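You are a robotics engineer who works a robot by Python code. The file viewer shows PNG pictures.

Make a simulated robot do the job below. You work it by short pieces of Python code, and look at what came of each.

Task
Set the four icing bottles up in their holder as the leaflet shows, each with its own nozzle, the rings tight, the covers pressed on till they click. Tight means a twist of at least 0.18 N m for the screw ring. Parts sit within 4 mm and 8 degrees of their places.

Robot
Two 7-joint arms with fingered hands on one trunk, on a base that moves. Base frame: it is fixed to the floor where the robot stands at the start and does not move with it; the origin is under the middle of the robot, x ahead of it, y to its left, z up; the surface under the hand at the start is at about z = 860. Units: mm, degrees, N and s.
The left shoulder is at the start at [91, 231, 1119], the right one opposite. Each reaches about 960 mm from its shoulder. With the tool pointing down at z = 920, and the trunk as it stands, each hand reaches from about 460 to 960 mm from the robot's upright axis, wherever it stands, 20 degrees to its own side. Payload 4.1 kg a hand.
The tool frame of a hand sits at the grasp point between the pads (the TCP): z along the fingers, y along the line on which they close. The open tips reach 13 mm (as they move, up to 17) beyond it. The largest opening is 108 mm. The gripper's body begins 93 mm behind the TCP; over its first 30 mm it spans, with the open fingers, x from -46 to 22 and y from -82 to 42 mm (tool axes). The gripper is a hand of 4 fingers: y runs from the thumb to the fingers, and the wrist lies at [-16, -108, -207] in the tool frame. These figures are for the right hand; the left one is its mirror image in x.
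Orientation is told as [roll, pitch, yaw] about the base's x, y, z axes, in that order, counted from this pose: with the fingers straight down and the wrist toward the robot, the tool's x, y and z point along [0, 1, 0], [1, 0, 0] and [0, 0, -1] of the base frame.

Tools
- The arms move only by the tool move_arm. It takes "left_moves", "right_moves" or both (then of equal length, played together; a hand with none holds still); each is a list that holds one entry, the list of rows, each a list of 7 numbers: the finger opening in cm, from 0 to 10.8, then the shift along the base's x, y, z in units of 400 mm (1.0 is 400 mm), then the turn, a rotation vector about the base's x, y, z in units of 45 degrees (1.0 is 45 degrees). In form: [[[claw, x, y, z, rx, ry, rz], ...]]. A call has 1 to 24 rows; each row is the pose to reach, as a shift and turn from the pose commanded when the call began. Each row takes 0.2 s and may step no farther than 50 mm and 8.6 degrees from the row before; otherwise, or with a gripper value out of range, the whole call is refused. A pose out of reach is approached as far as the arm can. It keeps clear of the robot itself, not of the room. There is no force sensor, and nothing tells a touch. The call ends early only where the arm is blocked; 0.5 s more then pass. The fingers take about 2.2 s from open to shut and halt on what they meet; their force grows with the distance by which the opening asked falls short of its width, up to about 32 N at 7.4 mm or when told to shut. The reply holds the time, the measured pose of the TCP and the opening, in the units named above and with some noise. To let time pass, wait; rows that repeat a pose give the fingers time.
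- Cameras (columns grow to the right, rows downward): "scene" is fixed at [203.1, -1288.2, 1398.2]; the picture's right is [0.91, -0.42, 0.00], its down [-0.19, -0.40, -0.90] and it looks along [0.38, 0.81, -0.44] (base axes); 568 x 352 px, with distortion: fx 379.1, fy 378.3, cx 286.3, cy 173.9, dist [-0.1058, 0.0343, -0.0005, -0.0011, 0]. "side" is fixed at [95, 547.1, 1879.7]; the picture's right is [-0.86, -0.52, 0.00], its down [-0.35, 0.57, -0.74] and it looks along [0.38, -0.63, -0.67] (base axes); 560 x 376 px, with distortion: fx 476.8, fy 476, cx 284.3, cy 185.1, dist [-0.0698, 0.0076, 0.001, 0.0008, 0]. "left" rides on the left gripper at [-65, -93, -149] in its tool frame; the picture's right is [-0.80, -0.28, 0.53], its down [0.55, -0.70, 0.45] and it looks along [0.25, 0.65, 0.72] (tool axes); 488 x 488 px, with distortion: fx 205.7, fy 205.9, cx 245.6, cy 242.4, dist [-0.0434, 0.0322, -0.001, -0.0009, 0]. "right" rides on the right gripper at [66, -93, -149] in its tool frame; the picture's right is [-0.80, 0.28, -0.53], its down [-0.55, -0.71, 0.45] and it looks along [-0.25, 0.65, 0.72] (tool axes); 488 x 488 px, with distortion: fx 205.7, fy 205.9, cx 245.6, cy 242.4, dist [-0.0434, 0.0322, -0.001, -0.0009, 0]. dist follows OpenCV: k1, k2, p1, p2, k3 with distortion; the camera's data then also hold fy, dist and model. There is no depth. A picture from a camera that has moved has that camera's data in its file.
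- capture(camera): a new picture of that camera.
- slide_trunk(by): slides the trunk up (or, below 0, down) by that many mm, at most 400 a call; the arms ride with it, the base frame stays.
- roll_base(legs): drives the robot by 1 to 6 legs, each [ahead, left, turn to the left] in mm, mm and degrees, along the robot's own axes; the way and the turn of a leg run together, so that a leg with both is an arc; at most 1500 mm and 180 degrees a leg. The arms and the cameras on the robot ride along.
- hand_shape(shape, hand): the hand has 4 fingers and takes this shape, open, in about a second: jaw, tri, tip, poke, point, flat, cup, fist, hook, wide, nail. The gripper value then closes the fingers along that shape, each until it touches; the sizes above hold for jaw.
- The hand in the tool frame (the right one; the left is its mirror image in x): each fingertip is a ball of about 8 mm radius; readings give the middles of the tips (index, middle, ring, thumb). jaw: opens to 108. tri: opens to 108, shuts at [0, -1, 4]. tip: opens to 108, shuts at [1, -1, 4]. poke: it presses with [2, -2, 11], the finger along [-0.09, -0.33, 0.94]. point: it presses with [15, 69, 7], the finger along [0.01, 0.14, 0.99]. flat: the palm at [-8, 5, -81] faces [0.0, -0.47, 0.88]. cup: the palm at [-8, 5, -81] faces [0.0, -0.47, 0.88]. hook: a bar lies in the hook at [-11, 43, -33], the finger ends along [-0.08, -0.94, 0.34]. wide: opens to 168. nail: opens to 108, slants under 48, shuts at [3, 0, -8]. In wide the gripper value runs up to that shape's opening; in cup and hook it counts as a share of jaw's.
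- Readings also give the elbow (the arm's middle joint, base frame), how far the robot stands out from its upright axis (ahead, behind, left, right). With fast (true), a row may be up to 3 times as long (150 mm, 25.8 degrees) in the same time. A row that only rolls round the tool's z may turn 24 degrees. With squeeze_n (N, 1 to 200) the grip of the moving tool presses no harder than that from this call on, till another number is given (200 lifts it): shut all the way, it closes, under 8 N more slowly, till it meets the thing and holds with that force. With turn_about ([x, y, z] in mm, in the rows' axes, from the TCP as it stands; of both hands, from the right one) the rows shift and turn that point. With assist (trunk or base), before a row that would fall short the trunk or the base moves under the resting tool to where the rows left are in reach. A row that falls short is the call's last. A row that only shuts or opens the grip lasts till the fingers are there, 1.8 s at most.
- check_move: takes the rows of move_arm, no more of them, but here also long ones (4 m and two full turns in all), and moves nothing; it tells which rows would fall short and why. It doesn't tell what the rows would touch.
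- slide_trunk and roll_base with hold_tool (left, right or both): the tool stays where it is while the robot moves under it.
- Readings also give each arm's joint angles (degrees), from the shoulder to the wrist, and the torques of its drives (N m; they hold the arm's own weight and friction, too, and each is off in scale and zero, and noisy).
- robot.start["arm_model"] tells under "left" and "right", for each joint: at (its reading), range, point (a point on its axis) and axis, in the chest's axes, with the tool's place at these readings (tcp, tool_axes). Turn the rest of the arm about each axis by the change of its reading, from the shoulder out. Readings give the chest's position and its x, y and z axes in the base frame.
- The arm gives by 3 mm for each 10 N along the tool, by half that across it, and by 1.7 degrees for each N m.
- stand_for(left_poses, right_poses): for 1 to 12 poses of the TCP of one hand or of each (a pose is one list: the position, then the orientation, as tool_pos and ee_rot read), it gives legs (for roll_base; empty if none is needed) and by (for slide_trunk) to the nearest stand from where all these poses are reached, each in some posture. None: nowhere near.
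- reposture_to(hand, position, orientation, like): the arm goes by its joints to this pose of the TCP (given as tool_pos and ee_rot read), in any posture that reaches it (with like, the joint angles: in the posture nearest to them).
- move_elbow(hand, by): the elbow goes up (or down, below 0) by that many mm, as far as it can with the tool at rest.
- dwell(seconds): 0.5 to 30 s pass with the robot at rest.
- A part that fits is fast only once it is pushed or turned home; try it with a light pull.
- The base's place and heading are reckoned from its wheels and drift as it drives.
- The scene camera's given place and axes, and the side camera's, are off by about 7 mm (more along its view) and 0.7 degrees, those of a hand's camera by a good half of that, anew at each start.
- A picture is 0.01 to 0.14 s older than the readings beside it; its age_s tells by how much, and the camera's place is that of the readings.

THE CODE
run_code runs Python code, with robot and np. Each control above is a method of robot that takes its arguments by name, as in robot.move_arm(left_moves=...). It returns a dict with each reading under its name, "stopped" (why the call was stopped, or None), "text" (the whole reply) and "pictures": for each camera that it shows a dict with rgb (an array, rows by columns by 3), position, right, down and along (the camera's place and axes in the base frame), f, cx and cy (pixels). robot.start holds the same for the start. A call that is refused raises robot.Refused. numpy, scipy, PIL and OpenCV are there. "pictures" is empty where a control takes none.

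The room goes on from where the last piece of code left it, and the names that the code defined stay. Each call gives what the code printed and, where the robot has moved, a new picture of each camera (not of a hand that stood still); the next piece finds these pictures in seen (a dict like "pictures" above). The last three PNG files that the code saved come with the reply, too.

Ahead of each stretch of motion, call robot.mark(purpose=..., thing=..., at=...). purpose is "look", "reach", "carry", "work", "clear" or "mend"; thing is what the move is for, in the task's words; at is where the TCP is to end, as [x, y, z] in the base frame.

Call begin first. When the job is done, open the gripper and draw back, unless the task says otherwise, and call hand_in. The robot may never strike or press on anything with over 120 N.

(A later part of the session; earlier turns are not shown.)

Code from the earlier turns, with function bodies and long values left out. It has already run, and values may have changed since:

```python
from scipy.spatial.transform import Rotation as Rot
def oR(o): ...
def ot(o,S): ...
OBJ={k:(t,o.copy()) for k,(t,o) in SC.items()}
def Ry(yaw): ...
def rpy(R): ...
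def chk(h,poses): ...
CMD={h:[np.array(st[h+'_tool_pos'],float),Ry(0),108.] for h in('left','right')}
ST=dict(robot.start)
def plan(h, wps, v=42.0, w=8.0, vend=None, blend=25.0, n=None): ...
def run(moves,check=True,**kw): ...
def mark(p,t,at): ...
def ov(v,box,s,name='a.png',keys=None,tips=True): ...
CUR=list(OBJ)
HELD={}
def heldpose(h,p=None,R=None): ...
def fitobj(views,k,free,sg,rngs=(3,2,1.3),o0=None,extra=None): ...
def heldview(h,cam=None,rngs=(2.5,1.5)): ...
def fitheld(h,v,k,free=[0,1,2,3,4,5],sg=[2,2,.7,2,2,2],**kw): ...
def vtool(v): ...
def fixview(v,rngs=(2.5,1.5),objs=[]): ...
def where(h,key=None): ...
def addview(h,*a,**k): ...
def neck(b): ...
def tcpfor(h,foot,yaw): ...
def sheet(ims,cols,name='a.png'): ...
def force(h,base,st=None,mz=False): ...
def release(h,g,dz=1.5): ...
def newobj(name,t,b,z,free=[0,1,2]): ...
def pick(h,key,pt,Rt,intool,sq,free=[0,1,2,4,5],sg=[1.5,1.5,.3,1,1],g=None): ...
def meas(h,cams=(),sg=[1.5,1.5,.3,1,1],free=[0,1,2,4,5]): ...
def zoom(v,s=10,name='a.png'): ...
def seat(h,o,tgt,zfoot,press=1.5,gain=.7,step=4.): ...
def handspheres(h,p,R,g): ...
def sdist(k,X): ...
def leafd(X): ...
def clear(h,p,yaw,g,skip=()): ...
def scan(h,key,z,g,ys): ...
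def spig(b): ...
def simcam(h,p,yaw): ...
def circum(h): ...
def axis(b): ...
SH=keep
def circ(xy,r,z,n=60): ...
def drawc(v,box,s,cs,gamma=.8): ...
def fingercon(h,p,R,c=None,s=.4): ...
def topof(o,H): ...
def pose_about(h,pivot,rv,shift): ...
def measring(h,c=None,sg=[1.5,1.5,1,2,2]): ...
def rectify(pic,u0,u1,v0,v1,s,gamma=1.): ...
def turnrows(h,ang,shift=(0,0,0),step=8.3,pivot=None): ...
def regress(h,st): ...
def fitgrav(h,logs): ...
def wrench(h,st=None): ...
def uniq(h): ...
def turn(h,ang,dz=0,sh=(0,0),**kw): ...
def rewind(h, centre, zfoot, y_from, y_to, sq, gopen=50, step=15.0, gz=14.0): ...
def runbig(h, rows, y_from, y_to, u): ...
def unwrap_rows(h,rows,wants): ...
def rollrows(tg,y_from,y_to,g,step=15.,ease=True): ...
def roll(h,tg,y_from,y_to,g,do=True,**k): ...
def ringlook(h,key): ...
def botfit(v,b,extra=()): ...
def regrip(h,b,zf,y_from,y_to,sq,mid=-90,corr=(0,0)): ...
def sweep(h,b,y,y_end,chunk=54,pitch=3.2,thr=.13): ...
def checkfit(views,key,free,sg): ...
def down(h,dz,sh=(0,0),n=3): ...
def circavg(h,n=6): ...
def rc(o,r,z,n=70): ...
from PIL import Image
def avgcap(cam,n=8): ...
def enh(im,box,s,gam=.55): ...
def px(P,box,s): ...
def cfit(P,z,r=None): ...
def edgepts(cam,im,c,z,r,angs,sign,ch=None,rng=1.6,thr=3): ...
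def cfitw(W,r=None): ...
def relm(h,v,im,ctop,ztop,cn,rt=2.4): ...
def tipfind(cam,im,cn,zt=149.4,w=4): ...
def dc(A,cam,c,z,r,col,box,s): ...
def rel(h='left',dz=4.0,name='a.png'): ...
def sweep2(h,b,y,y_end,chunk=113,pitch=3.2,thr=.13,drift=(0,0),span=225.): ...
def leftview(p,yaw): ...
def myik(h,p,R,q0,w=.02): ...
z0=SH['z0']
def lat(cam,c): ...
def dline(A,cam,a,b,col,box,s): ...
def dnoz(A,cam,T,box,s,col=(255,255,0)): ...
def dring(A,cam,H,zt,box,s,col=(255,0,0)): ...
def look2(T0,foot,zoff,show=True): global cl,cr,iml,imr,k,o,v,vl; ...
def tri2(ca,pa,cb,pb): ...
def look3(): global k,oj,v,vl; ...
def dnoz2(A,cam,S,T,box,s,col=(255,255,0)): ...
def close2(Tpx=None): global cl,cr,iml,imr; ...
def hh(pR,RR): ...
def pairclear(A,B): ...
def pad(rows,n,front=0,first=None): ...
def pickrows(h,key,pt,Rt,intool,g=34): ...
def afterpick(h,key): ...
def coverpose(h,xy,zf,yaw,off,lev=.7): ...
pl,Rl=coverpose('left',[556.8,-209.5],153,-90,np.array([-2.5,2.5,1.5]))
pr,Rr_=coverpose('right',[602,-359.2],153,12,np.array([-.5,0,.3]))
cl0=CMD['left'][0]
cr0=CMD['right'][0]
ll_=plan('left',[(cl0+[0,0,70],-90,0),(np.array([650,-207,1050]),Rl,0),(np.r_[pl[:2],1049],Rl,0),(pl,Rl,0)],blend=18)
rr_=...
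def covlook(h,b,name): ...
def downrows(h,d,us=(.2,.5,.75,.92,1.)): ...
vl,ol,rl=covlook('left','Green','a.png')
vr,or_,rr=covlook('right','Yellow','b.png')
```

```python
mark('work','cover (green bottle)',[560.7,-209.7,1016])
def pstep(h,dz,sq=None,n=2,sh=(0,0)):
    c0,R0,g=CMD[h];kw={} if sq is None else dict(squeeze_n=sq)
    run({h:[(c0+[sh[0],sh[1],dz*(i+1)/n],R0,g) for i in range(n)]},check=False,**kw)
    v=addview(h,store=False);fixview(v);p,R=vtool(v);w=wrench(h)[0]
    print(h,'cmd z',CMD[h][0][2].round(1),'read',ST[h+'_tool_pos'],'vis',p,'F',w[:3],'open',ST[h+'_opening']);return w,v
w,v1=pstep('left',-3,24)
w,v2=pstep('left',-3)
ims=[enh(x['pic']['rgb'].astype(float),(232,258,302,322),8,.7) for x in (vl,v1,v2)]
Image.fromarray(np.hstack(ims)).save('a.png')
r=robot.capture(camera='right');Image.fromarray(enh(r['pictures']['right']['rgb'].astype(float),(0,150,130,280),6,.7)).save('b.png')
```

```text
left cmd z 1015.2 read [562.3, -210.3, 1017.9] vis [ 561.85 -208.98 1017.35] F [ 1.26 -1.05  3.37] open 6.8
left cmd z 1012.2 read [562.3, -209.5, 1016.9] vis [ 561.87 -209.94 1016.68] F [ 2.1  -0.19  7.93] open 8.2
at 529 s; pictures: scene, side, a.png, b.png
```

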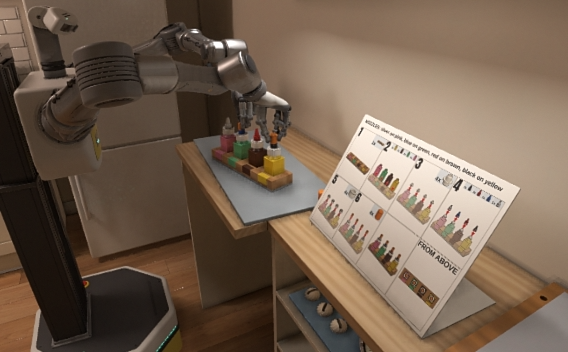

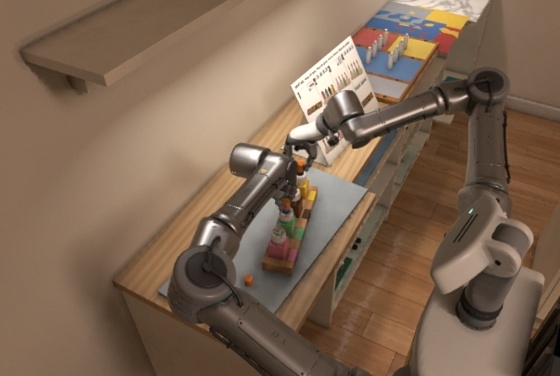

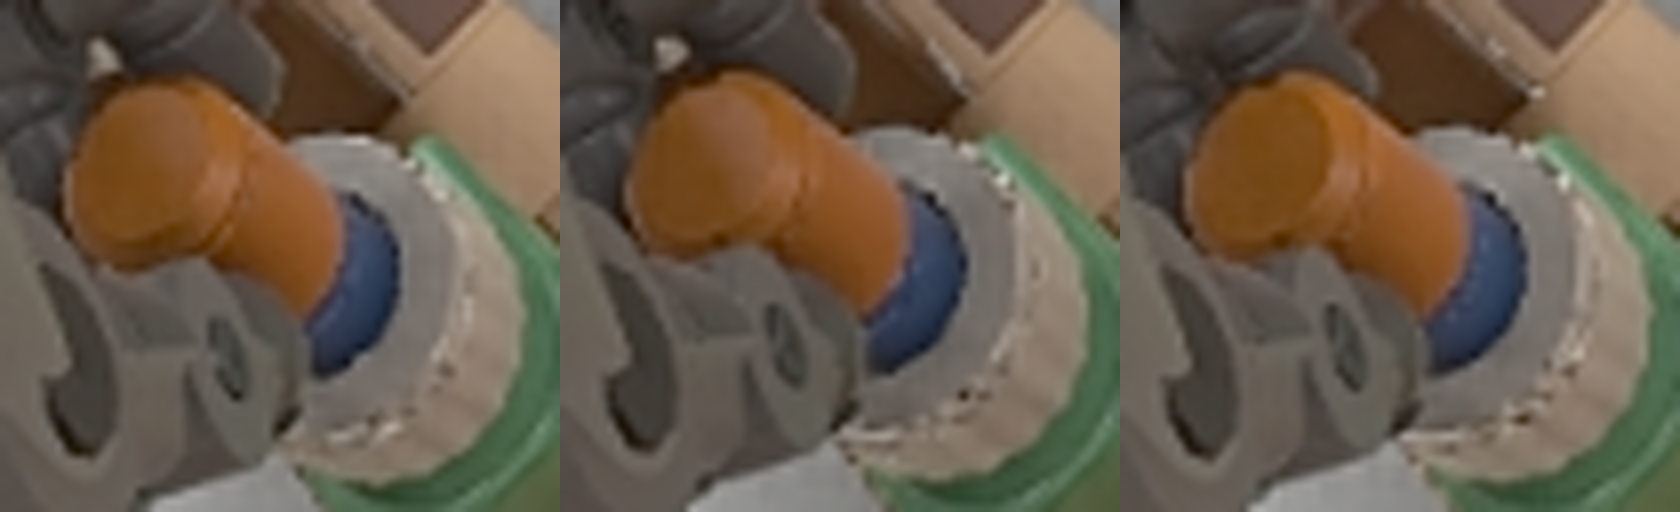

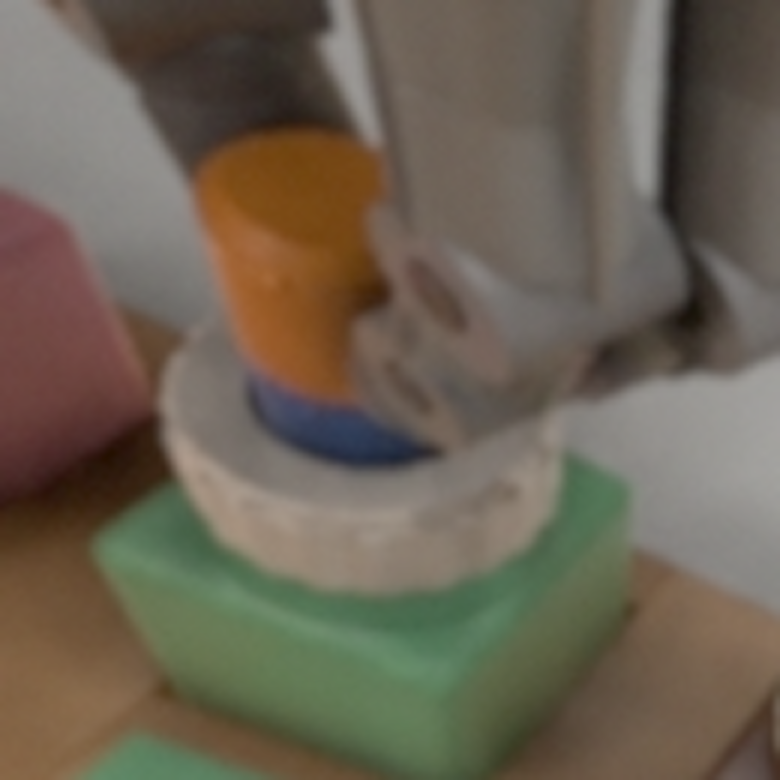

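```python
def cover2(key,b,cams,init=None,show=True):
    ax=OBJ['Ring'+b[0]][1][:2];OBJ[key]=('cov' if 'cov1' not in OBJ else OBJ['cov1'][0],np.r_[ax,128.5,0,0,0] if init is None else np.array(init,float))
    vs=[]
    for c in cams:
        w=addview(c,keys=[x for x in CUR if x!=key]+[key],skip=[key],store=False);w['pic']['rgb']=avgcap(c,4)[0].round().astype('uint8');fixview(w);w['skip'].discard(key);vs.append(w)
    ro=fitobj(vs,'Ring'+b[0],[0,1,2],[2,2,1.5]).copy();o=fitobj(vs,key,[0,1,2,4,5],[2,2,2,2,2]).copy();print('cover foot - ring foot',(o[:3]-ro[:3]).round(2));return vs
print(np.array(ST['left_fingertips']),ST['left_opening'])
vs=cover2('CovG','Green',['left','right'])
ov(vs[0],(225,250,325,350),8,'a.png',tips=True);ov(vs[1],(0,150,130,280),6,'b.png',tips=False)
Image.fromarray(enh(vs[0]['pic']['rgb'].astype(float),(190,210,320,340),7,.6)).save('c.png')
```

```text
[[ -6.1  13.1   5.2]
 [  9.1   6.9   3. ]
 [ 26.9  -3.7 -71.1]
 [  0.  -16.6   3. ]] 8.2
fit RingG [ 557.12 -208.91   94.67    0.      0.      0.  ] sd [0.1  0.12 0.29] n [82, 89] med [0.5, 0.39]
fit CovG [ 557.79 -208.62  128.53    0.      0.34    0.6 ] sd [0.14 0.22 0.2  0.69 0.52] n [25, 91] med [0.3, 0.28]
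cover foot - ring foot [ 0.67  0.29 33.86]
at 529 s; pictures: a.png, b.png, c.png
```

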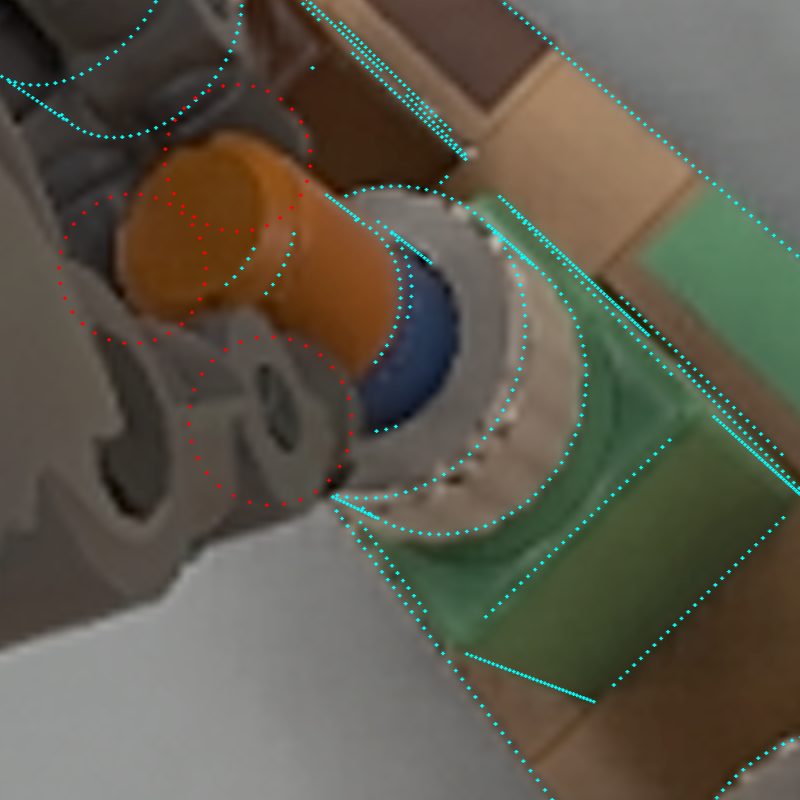

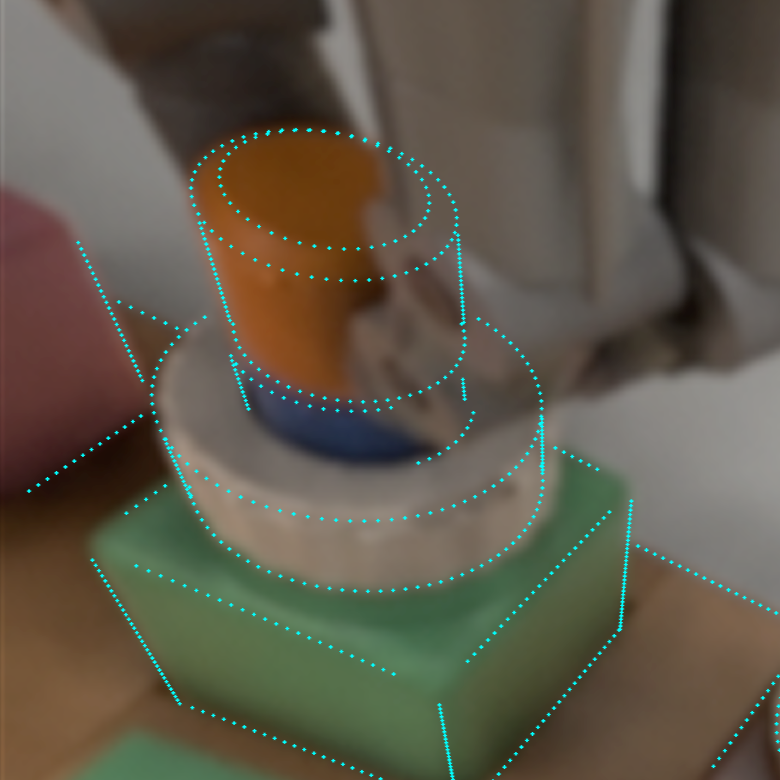

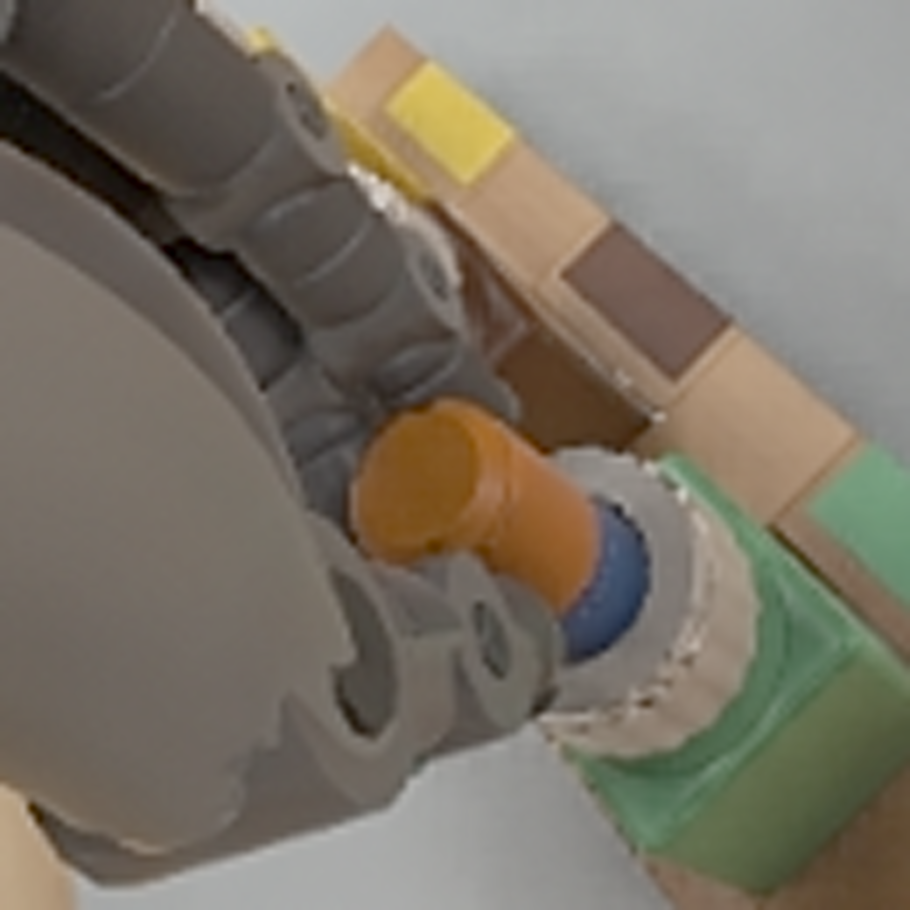

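```python
w,v3=pstep('left',-3.5);cover2('CovG','Green',['left','right'])
w,v4=pstep('left',-3.5);vs=cover2('CovG','Green',['left','right'])
print(np.array(ST['left_fingertips']))
ims=[enh(x['pic']['rgb'].astype(float),(232,258,302,322),8,.7) for x in (v2,v3,v4)]
Image.fromarray(np.hstack(ims)).save('a.png')
Image.fromarray(enh(vs[1]['pic']['rgb'].astype(float),(0,150,130,280),6,.7)).save('b.png')
```

```text
left cmd z 1008.7 read [561.8, -211.1, 1017.0] vis [ 561.29 -209.63 1015.53] F [ 2.34  0.22 13.76] open 8.8
fit RingG [ 557.28 -208.62   94.17    0.      0.      0.  ] sd [0.09 0.12 0.29] n [83, 81] med [0.41, 0.49]
fit CovG [ 558.02 -208.41  127.97    0.     -0.17    0.95] sd [0.12 0.2  0.22 0.72 0.55] n [26, 86] med [0.19, 0.29]
cover foot - ring foot [ 0.74  0.21 33.79]
left cmd z 1005.2 read [560.6, -210.1, 1014.6] vis [ 559.95 -209.67 1010.53] F [ 2.08  1.92 16.14] open 9.1
fit RingG [ 555.18 -210.98   95.47    0.      0.      0.  ] sd [0.09 0.12 0.27] n [75, 90] med [0.43, 0.55]
fit CovG [ 555.03 -210.43  130.48    0.     -2.      2.78] sd [0.27 0.42 0.32 1.14 0.78] n [10, 51] med [0.47, 0.3]
cover foot - ring foot [-0.14  0.55 35.01]
[[ -7.4  12.6   4.9]
 [ 11.1   3.9   2.2]
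 [ 26.9  -3.7 -71.1]
 [  0.  -16.6   3. ]]
at 531 s; pictures: scene, left, side, a.png, b.png
```

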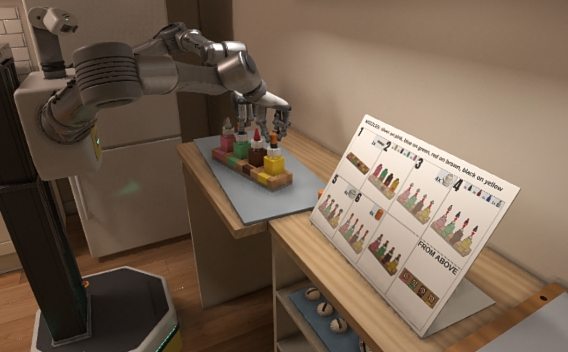

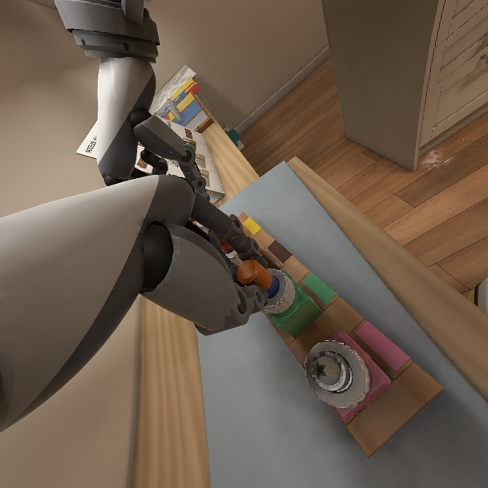

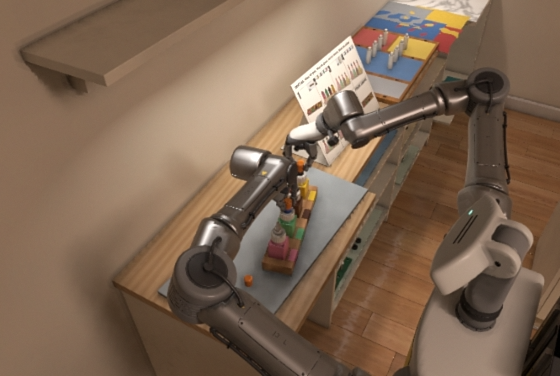

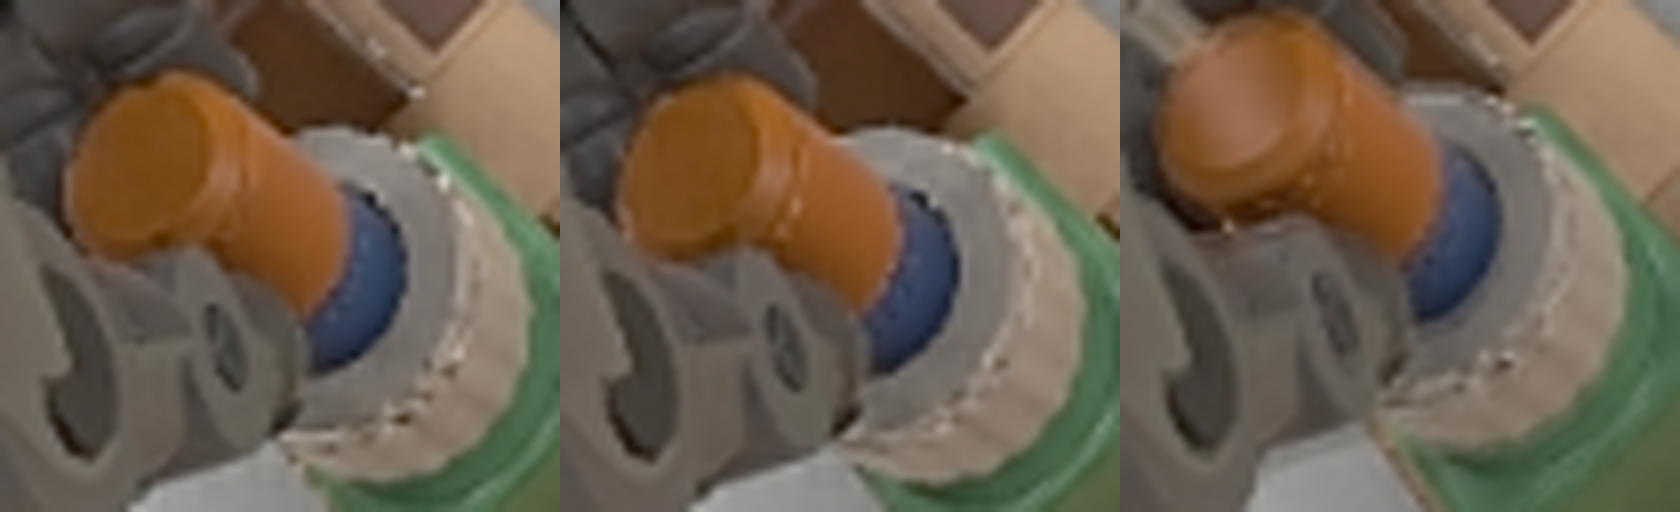

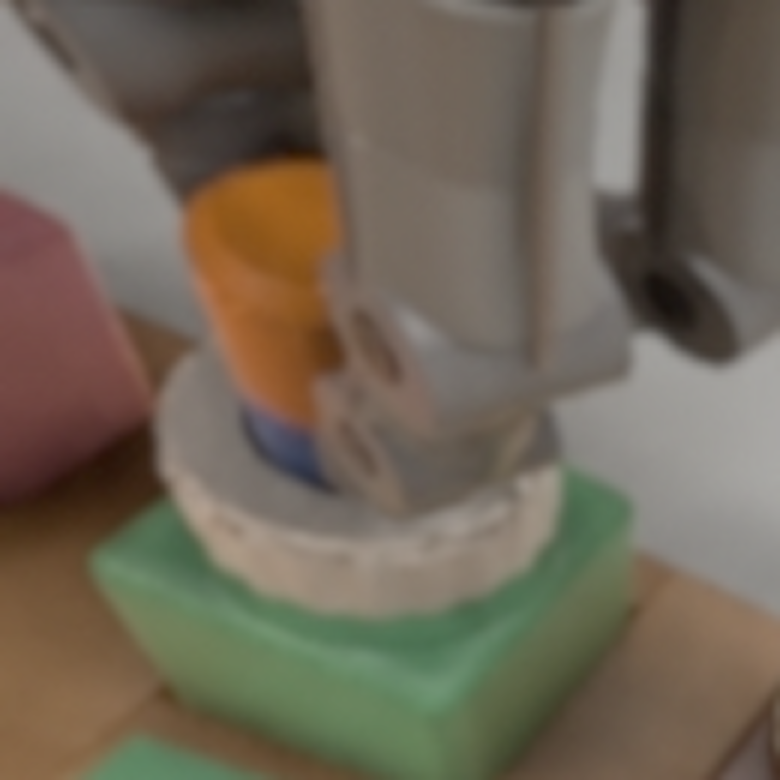

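```python
c0,R0,g=CMD['left']
run({'left':[(c0+[0,0,4],R0,0),(c0+[0,0,7.5],R0,0),(c0+[0,0,10.5],R0,0)]},check=False,squeeze_n=10)
print(ST['left_tool_pos'],wrench('left')[0])
vs=cover2('CovG','Green',['left','right'],init=np.r_[557,-209.5,131,0,0,0])
Image.fromarray(enh(vs[0]['pic']['rgb'].astype(float),(225,250,325,350),8,.7)).save('a.png')
Image.fromarray(enh(vs[1]['pic']['rgb'].astype(float),(0,150,130,280),6,.7)).save('b.png');print(vtool(vs[0])[0])
```

```text
[560.7, -211.3, 1015.1] [ 0.17  0.36 -1.77 -0.01 -0.    0.05]
fit RingG [ 554.7  -211.11   97.99    0.      0.      0.  ] sd [0.07 0.11 0.24] n [82, 89] med [0.36, 0.5]
fit CovG [ 554.74 -210.63  131.64    0.      1.21   -0.95] sd [0.12 0.21 0.16 0.6  0.47] n [24, 80] med [0.18, 0.24]
cover foot - ring foot [ 0.04  0.48 33.65]
[ 560.59 -210.06 1015.16]
at 532 s; pictures: scene, left, side, a.png, b.png
```

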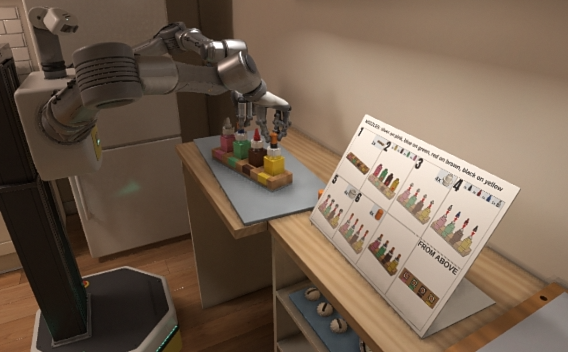

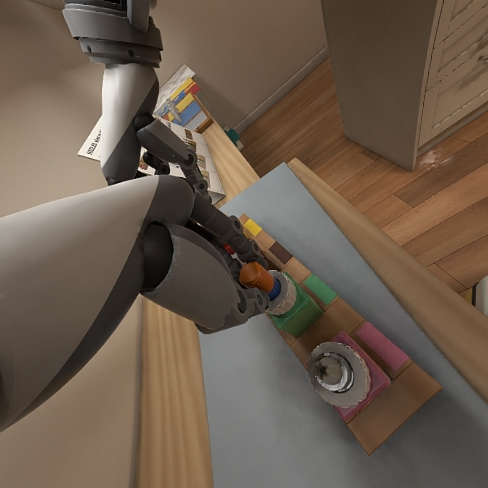

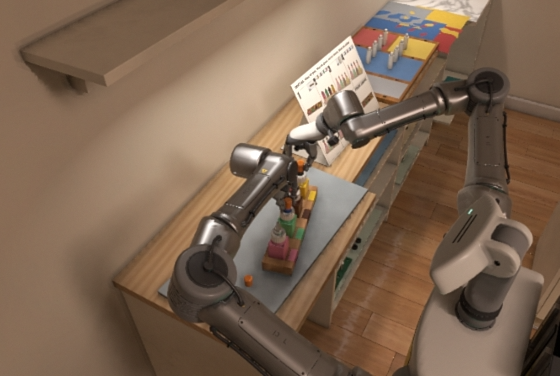

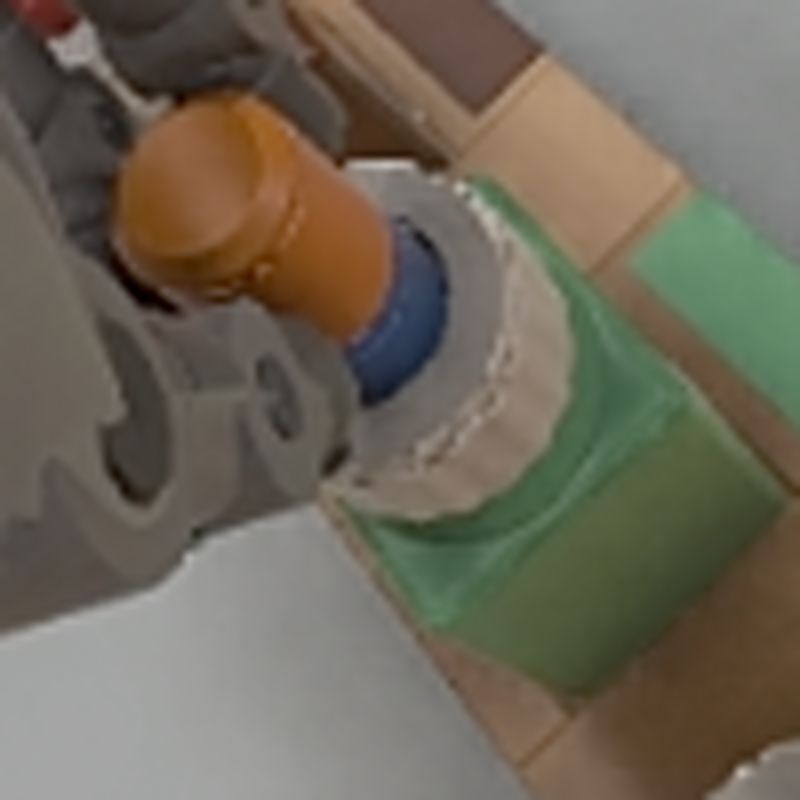

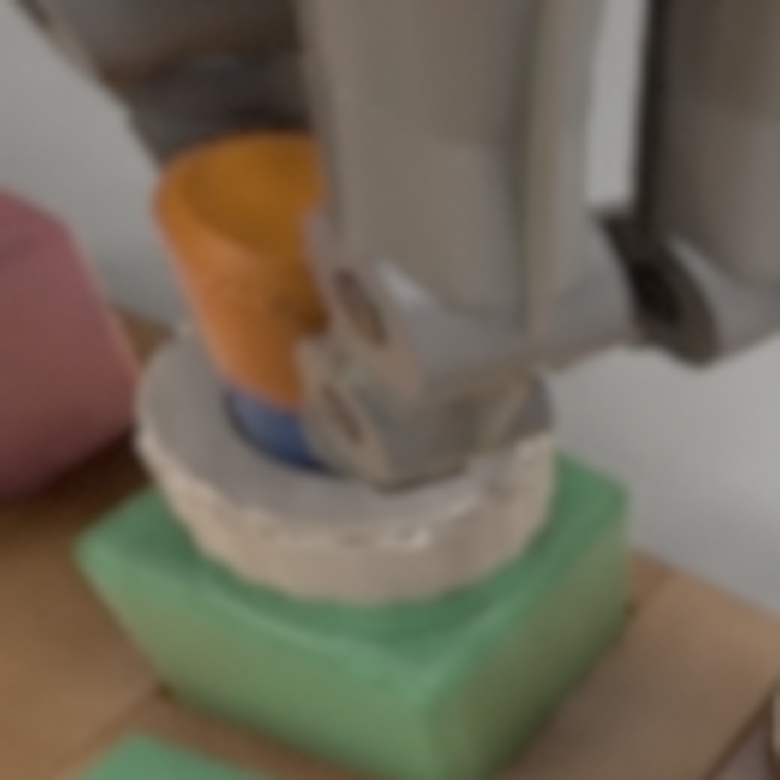

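```python
mark('clear','cover (green bottle)',[560,-209,1055])
c0,R0,g=CMD['left'];c1=c0+[1.8,1.2,-4.2]
run({'left':[(c0+[1.8,1.2,-2],R0,0),(c1,R0,0),(c1,R0,32)]},check=False)
OBJ['CovG'][1][:]=[557,-209.5,128.6,0,0,0];OBJ['RingG'][1][:]=[557,-209.5,95,0,0,0];CUR.append('CovG')
mark('reach','cover (pink bottle)',[563.8,-31.9,889])
ll_=plan('left',[(c1+[0,0,46],-88,34),(np.array([566,-60,1052]),-35,34),(np.array([566,-35,990]),-18,34),(np.array([563.8,-31.9,z0+17+22])-[-3,2.5,1],-15,34)],blend=18)
print([clear('left',p,rpy(R)[2],34) for p,R,g in ll_]);run({'left':ll_})
vl,ptl,Rtl=where('left','cov1');fitobj([vl],'cov1',[0,1],[1,1]);ov(vl,(0,0,488,488),2,'a.png')
vs=cover2('CovG','Green',['right'],init=[557,-209.5,128.6,0,0,0]);Image.fromarray(enh(vs[0]['pic']['rgb'].astype(float),(0,150,130,280),6,.7)).save('b.png')
```

```text
[(8.6, 'CovG'), (19.4, 'CovG'), (17.7, 'CovG'), (23.0, 'CovG'), (31.9, 'NozP'), (34.7, 'NozP'), (41.8, 'NozP'), (56.5, 'NozP'), (63.5, 'RingP'), (65.7, 'Pink'), (54.4, 'cov1'), (22.2, 'cov1'), (8.1, 'cov1'), (6.5, 'cov1')]
cov1 in tool [-0.03 -1.77 40.49] tcp [565.41 -32.49 912.53] cmd [566.8  -34.4  910.03]
fit cov1 [564.08 -31.73   0.     0.     0.     0.  ] sd [0.13 0.11] n [70] med [0.24]
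fit RingG [ 557.13 -212.41  100.1     0.      0.      0.  ] sd [0.27 0.41 0.88] n [129] med [0.32]
fit CovG [ 558.42 -209.85  129.28    0.      0.33    0.07] sd [0.27 0.43 0.63 0.53 0.44] n [126] med [0.17]
cover foot - ring foot [ 1.3   2.57 29.18]
at 539 s; pictures: scene, left, side, a.png, b.png
```

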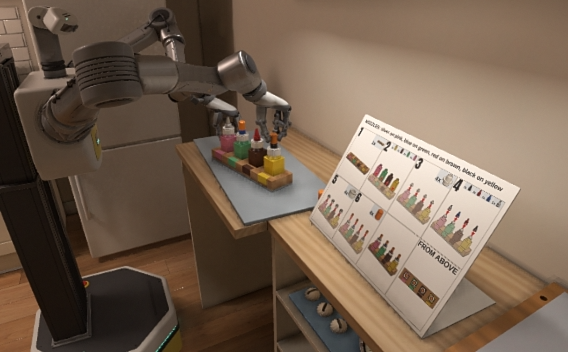

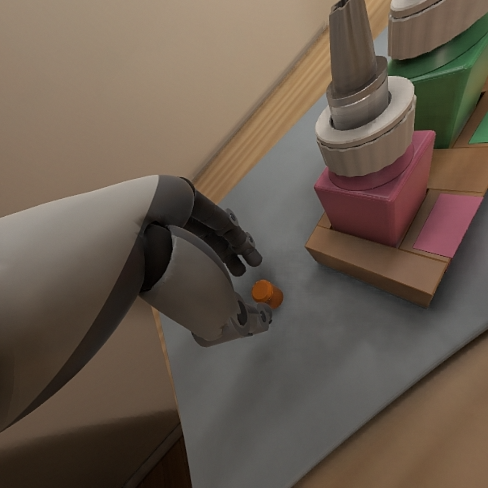

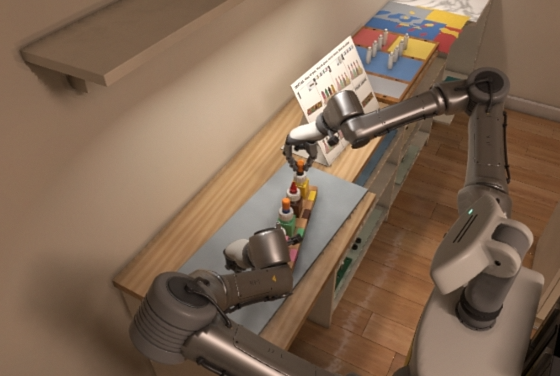

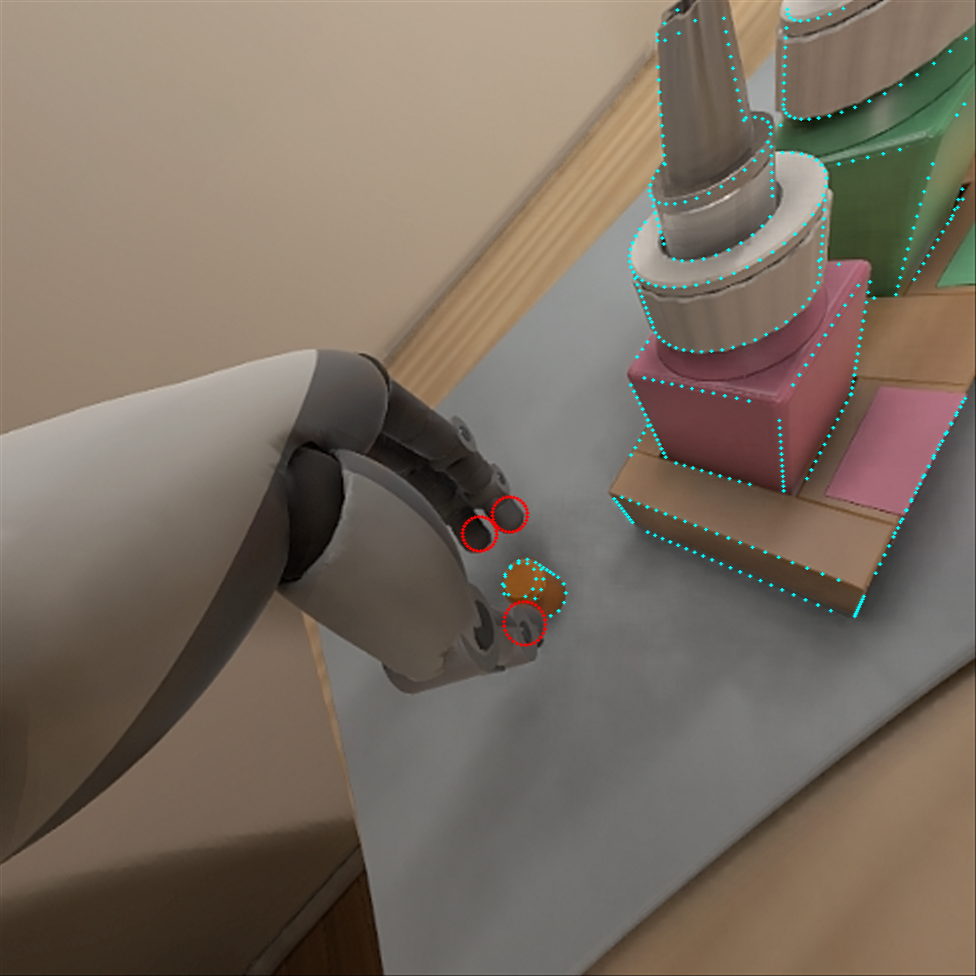

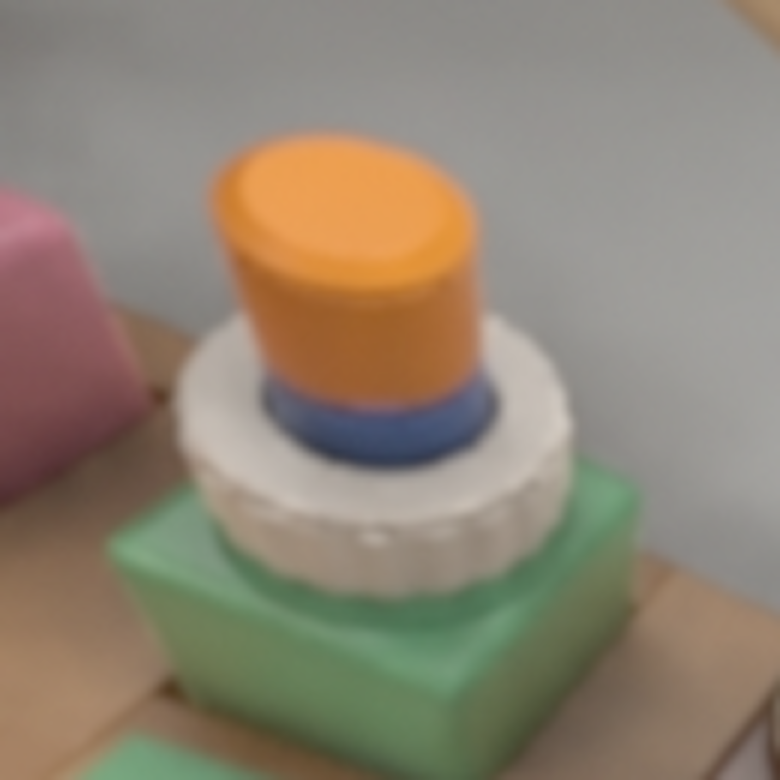

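```python
OBJ['RingG'][1][:]=[558,-209.7,95,0,0,0];OBJ['CovG'][1][:]=[558,-209.7,128.6,0,0,0]
mark('work','cover (yellow bottle)',[600.6,-357.5,1015])
zr0=CMD['right'][0][2]
w,v1=pstep('right',-8.5,22,n=3,sh=(.1,.3));print(np.array(ST['right_fingertips'])[[0,1,3]].tolist())
ims=[enh(x['pic']['rgb'].astype(float),(185,255,265,335),8,.7) for x in (vr,v1)]
Image.fromarray(np.hstack(ims)).save('a.png')
```

```text
right cmd z 1008.9 read [601.1, -357.7, 1014.4] vis [ 600.83 -356.35 1014.78] F [0.05 0.44 9.8 ] open 10.5
[[8.5, 8.8, 3.9], [-9.2, 13.8, 2.4], [-0.4, -16.8, 3.5]]
at 540 s; pictures: scene, side, a.png
```

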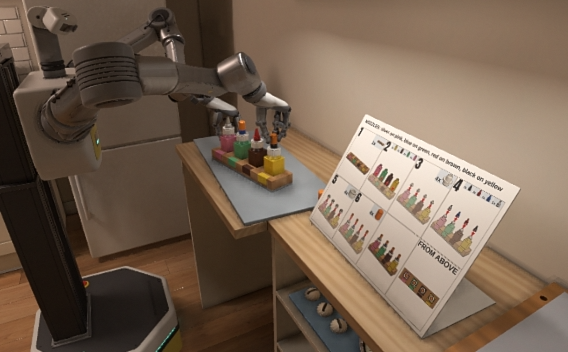

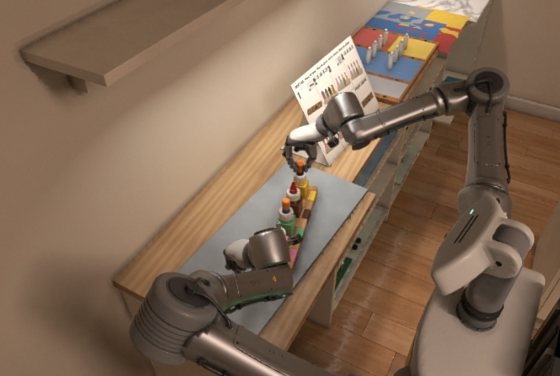

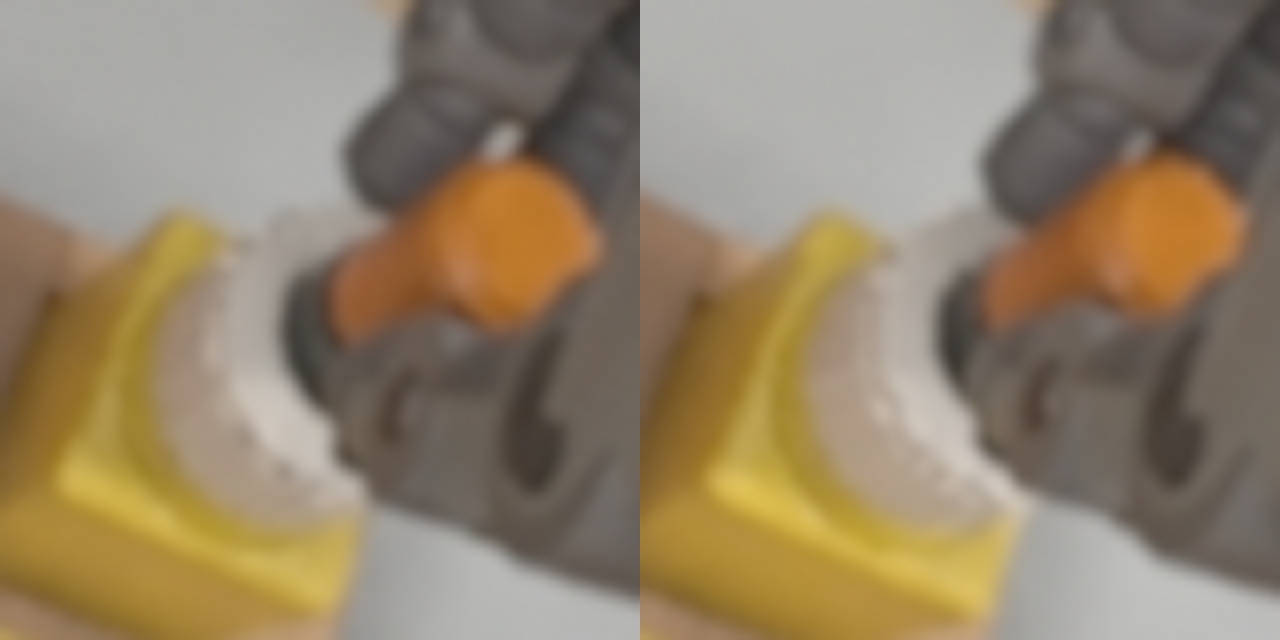

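```python
w,v2=pstep('right',-3.8);print(np.array(ST['right_fingertips'])[[0,1,3]].tolist())
def pull(h,w,up=3.):
    c0,R0,g=CMD[h];D=w[2]*.42+up
    run({h:[(c0+[0,0,D*u],R0,0) for u in (.4,.75,1)]},check=False,squeeze_n=10)
    v=addview(h,store=False);fixview(v);print('pull: cmd',CMD[h][0][2],'vis',vtool(v)[0],'F',wrench(h)[0][:3]);return v
v3=pull('right',w,3.5)
ims=[enh(x['pic']['rgb'].astype(float),(185,255,265,335),6,.7) for x in (v1,v2,v3)]
Image.fromarray(np.hstack(ims)).save('a.png')
for x in (v1,v2,v3):
    o0=OBJ['Yellow'][1].copy();checkfit([x],'Yellow',[0,1,2],[1,1,4]);OBJ['Yellow'][1][:]=o0
```

```text
right cmd z 1005.1 read [602.4, -355.6, 1013.2] vis [ 600.63 -355.83 1013.72] F [ 0.22  0.18 16.2 ] open 10.5
[[9.1, 7.4, 3.6], [-9.2, 13.8, 2.4], [-0.4, -16.8, 3.5]]
pull: cmd 1015.3706480635568 vis [ 600.16 -356.51 1015.55] F [1.19 0.72 0.15]
fit Yellow [ 602.52 -359.09    5.19  -75.88    0.      0.  ] sd [0.52 0.27 1.42] n [91] med [0.4]
   was [ 603.2  -359.7     8.    -75.88    0.      0.  ]
fit Yellow [ 602.52 -359.18    5.05  -75.88    0.      0.  ] sd [0.53 0.27 1.44] n [90] med [0.38]
   was [ 603.2  -359.7     8.    -75.88    0.      0.  ]
fit Yellow [ 602.76 -359.28    7.03  -75.88    0.      0.  ] sd [0.54 0.26 1.34] n [85] med [0.29]
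   was [ 603.2  -359.7     8.    -75.88    0.      0.  ]
at 542 s; pictures: scene, side, a.png
```

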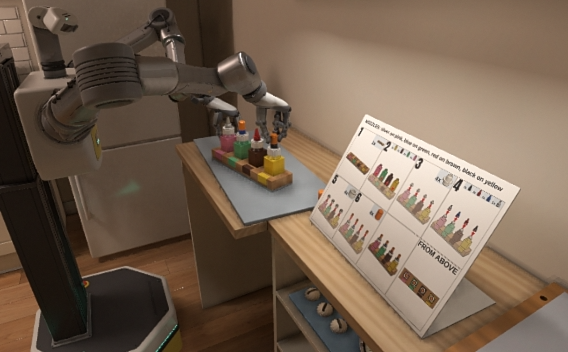

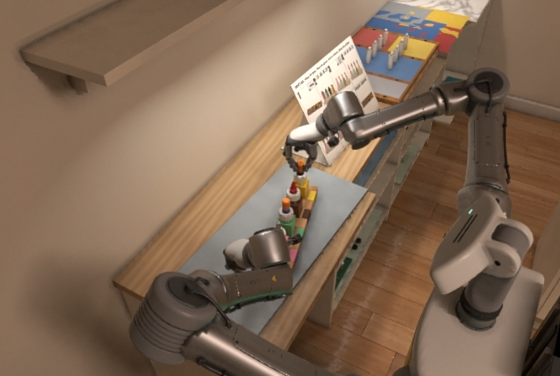

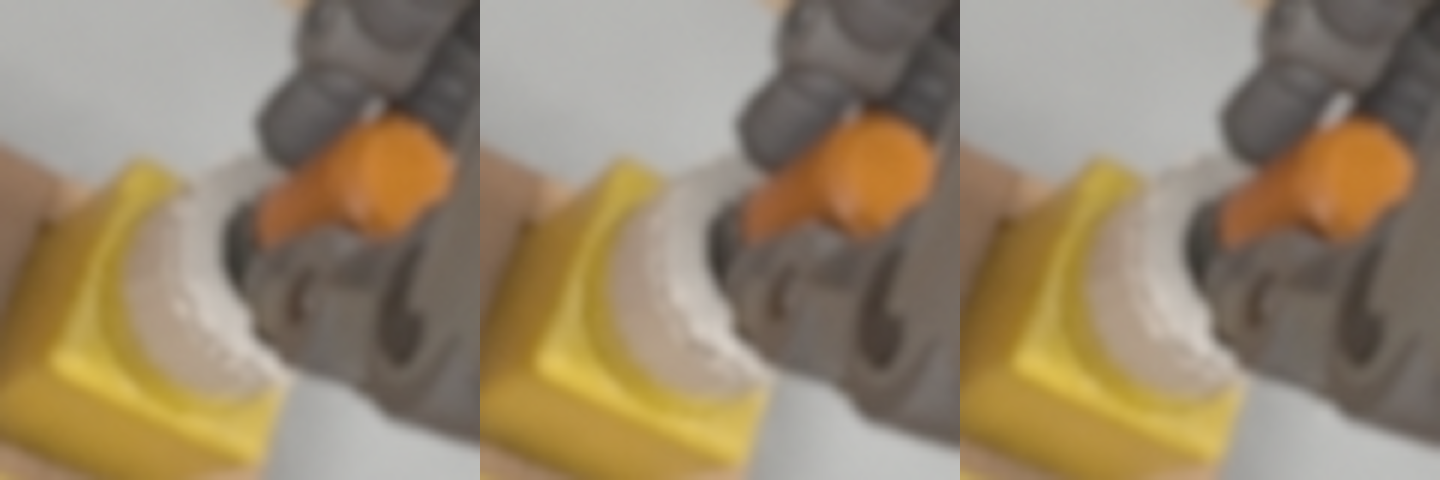

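```python
w,v4=pstep('right',3.5)
ims=[enh(x['pic']['rgb'].astype(float),(175,255,265,345),6,.7) for x in (v2,v3,v4)]
Image.fromarray(np.hstack(ims)).save('a.png')
def relfit(x,b):
    out=[]
    for key in (b,'Ring'+b[0]):
        o0=OBJ[key][1].copy();o=fitobj([x],key,[0,1,2],[.3,.3,6]).copy();OBJ[key][1][:]=o0;out.append(o[2])
    return out
OBJ['Yellow'][1][:2]=[602,-358.9];OBJ['RingY'][1][:2]=[601.8,-358.8]
for x in (v2,v4): print(relfit(x,'Yellow'))
```

```text
right cmd z 1018.9 read [601.9, -358.1, 1020.0] vis [ 600.94 -357.08 1019.05] F [ 1.5   0.27 -2.68] open 12.1
fit Yellow [ 602.01 -358.95    6.19  -75.88    0.      0.  ] sd [0.26 0.17 0.93] n [88] med [0.38]
fit RingY [ 601.63 -358.99   94.65    0.      0.      0.  ] sd [0.28 0.21 0.78] n [66] med [0.46]
[np.float64(6.186770687873297), np.float64(94.65318084006935)]
fit Yellow [ 601.93 -359.19   10.3   -75.88    0.      0.  ] sd [0.26 0.17 0.96] n [97] med [0.48]
fit RingY [ 601.64 -359.18   98.52    0.      0.      0.  ] sd [0.28 0.22 0.89] n [62] med [0.44]
[np.float64(10.304225830620043), np.float64(98.5174378144042)]
at 543 s; pictures: scene, right, side, a.png
```

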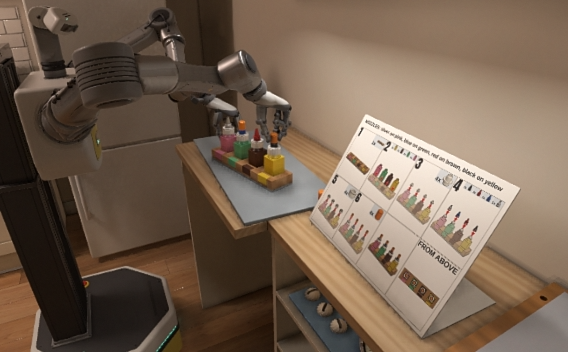

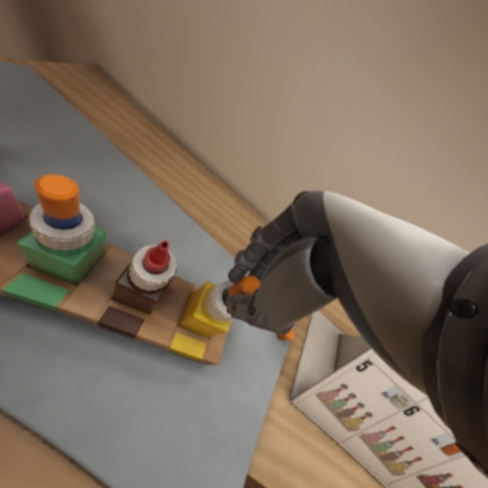

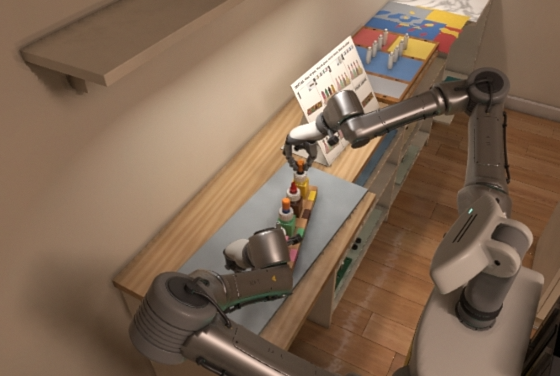

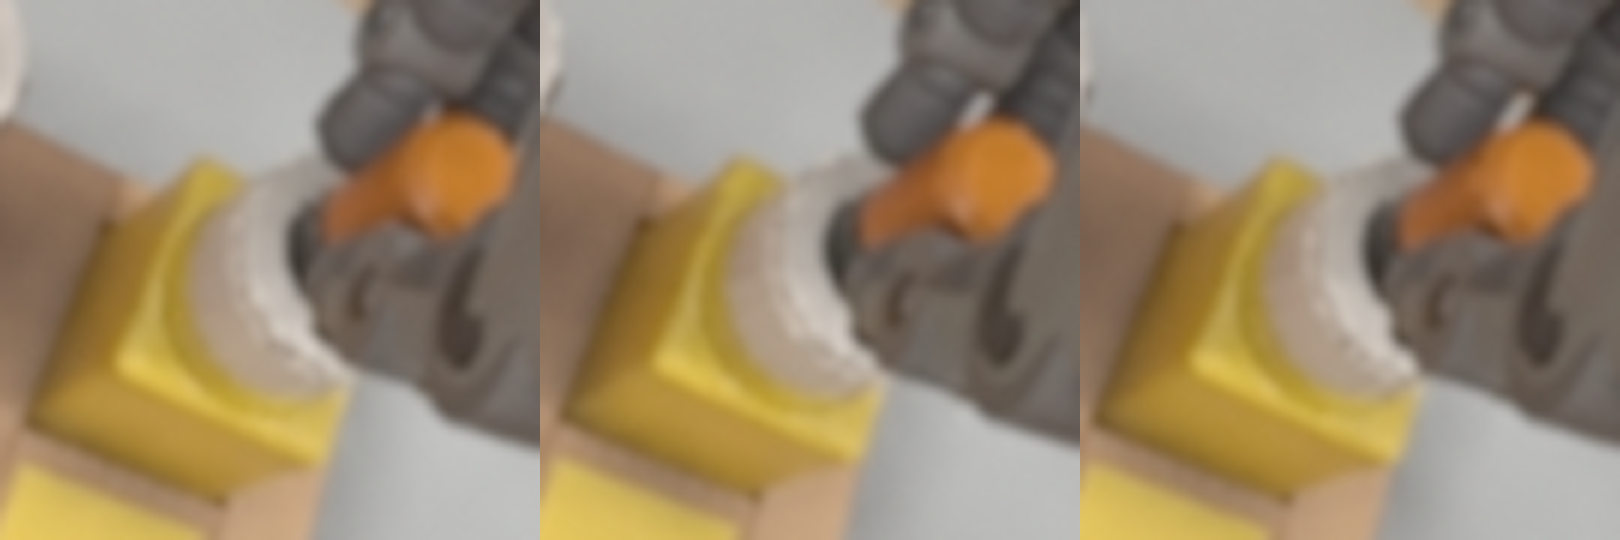

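```python
mark('clear','cover (yellow bottle)',[601,-357.5,1055])
c0,R0,g=CMD['right'];c1=c0+[.5,0,-4.8]
run({'right':[(c0+[.4,0,-2.5],R0,0),(c1,R0,0),(c1,R0,32)]},check=False)
OBJ['CovY']=(OBJ['CovG'][0],np.array([602,-359,128.6,0,0,0]));CUR.append('CovY')
mark('reach','cover (brown bottle)',[681.4,-503.5,889])
rr_=plan('right',[(c1+[0,0,42],10,32),(np.array([672,-480,1040]),4,32),(np.array([681.4,-501,975]),3,32),(np.array([681.4,-503.2,z0+17+22]),3,32)],blend=18)
print([clear('right',p,rpy(R)[2],32,skip=['cov4']) for p,R,g in rr_]);print(chk('right',rr_)['text'])
```

```text
[(7.5, 'CovY'), (20.8, 'CovY'), (42.8, 'CovY'), (77.8, 'CovY'), (56.6, 'leaf'), (36.3, 'leaf'), (25.8, 'leaf'), (20.5, 'leaf'), (19.7, 'leaf'), (19.6, 'leaf')]
every row is in reach
right fingertips at the last pose, as now bent (base frame): [[704.0, -493.0, 907.0], [706.0, -511.0, 907.0], [675.0, -531.0, 971.0], [657.0, -506.0, 908.0]]
at 545 s; pictures: scene, right, side
```

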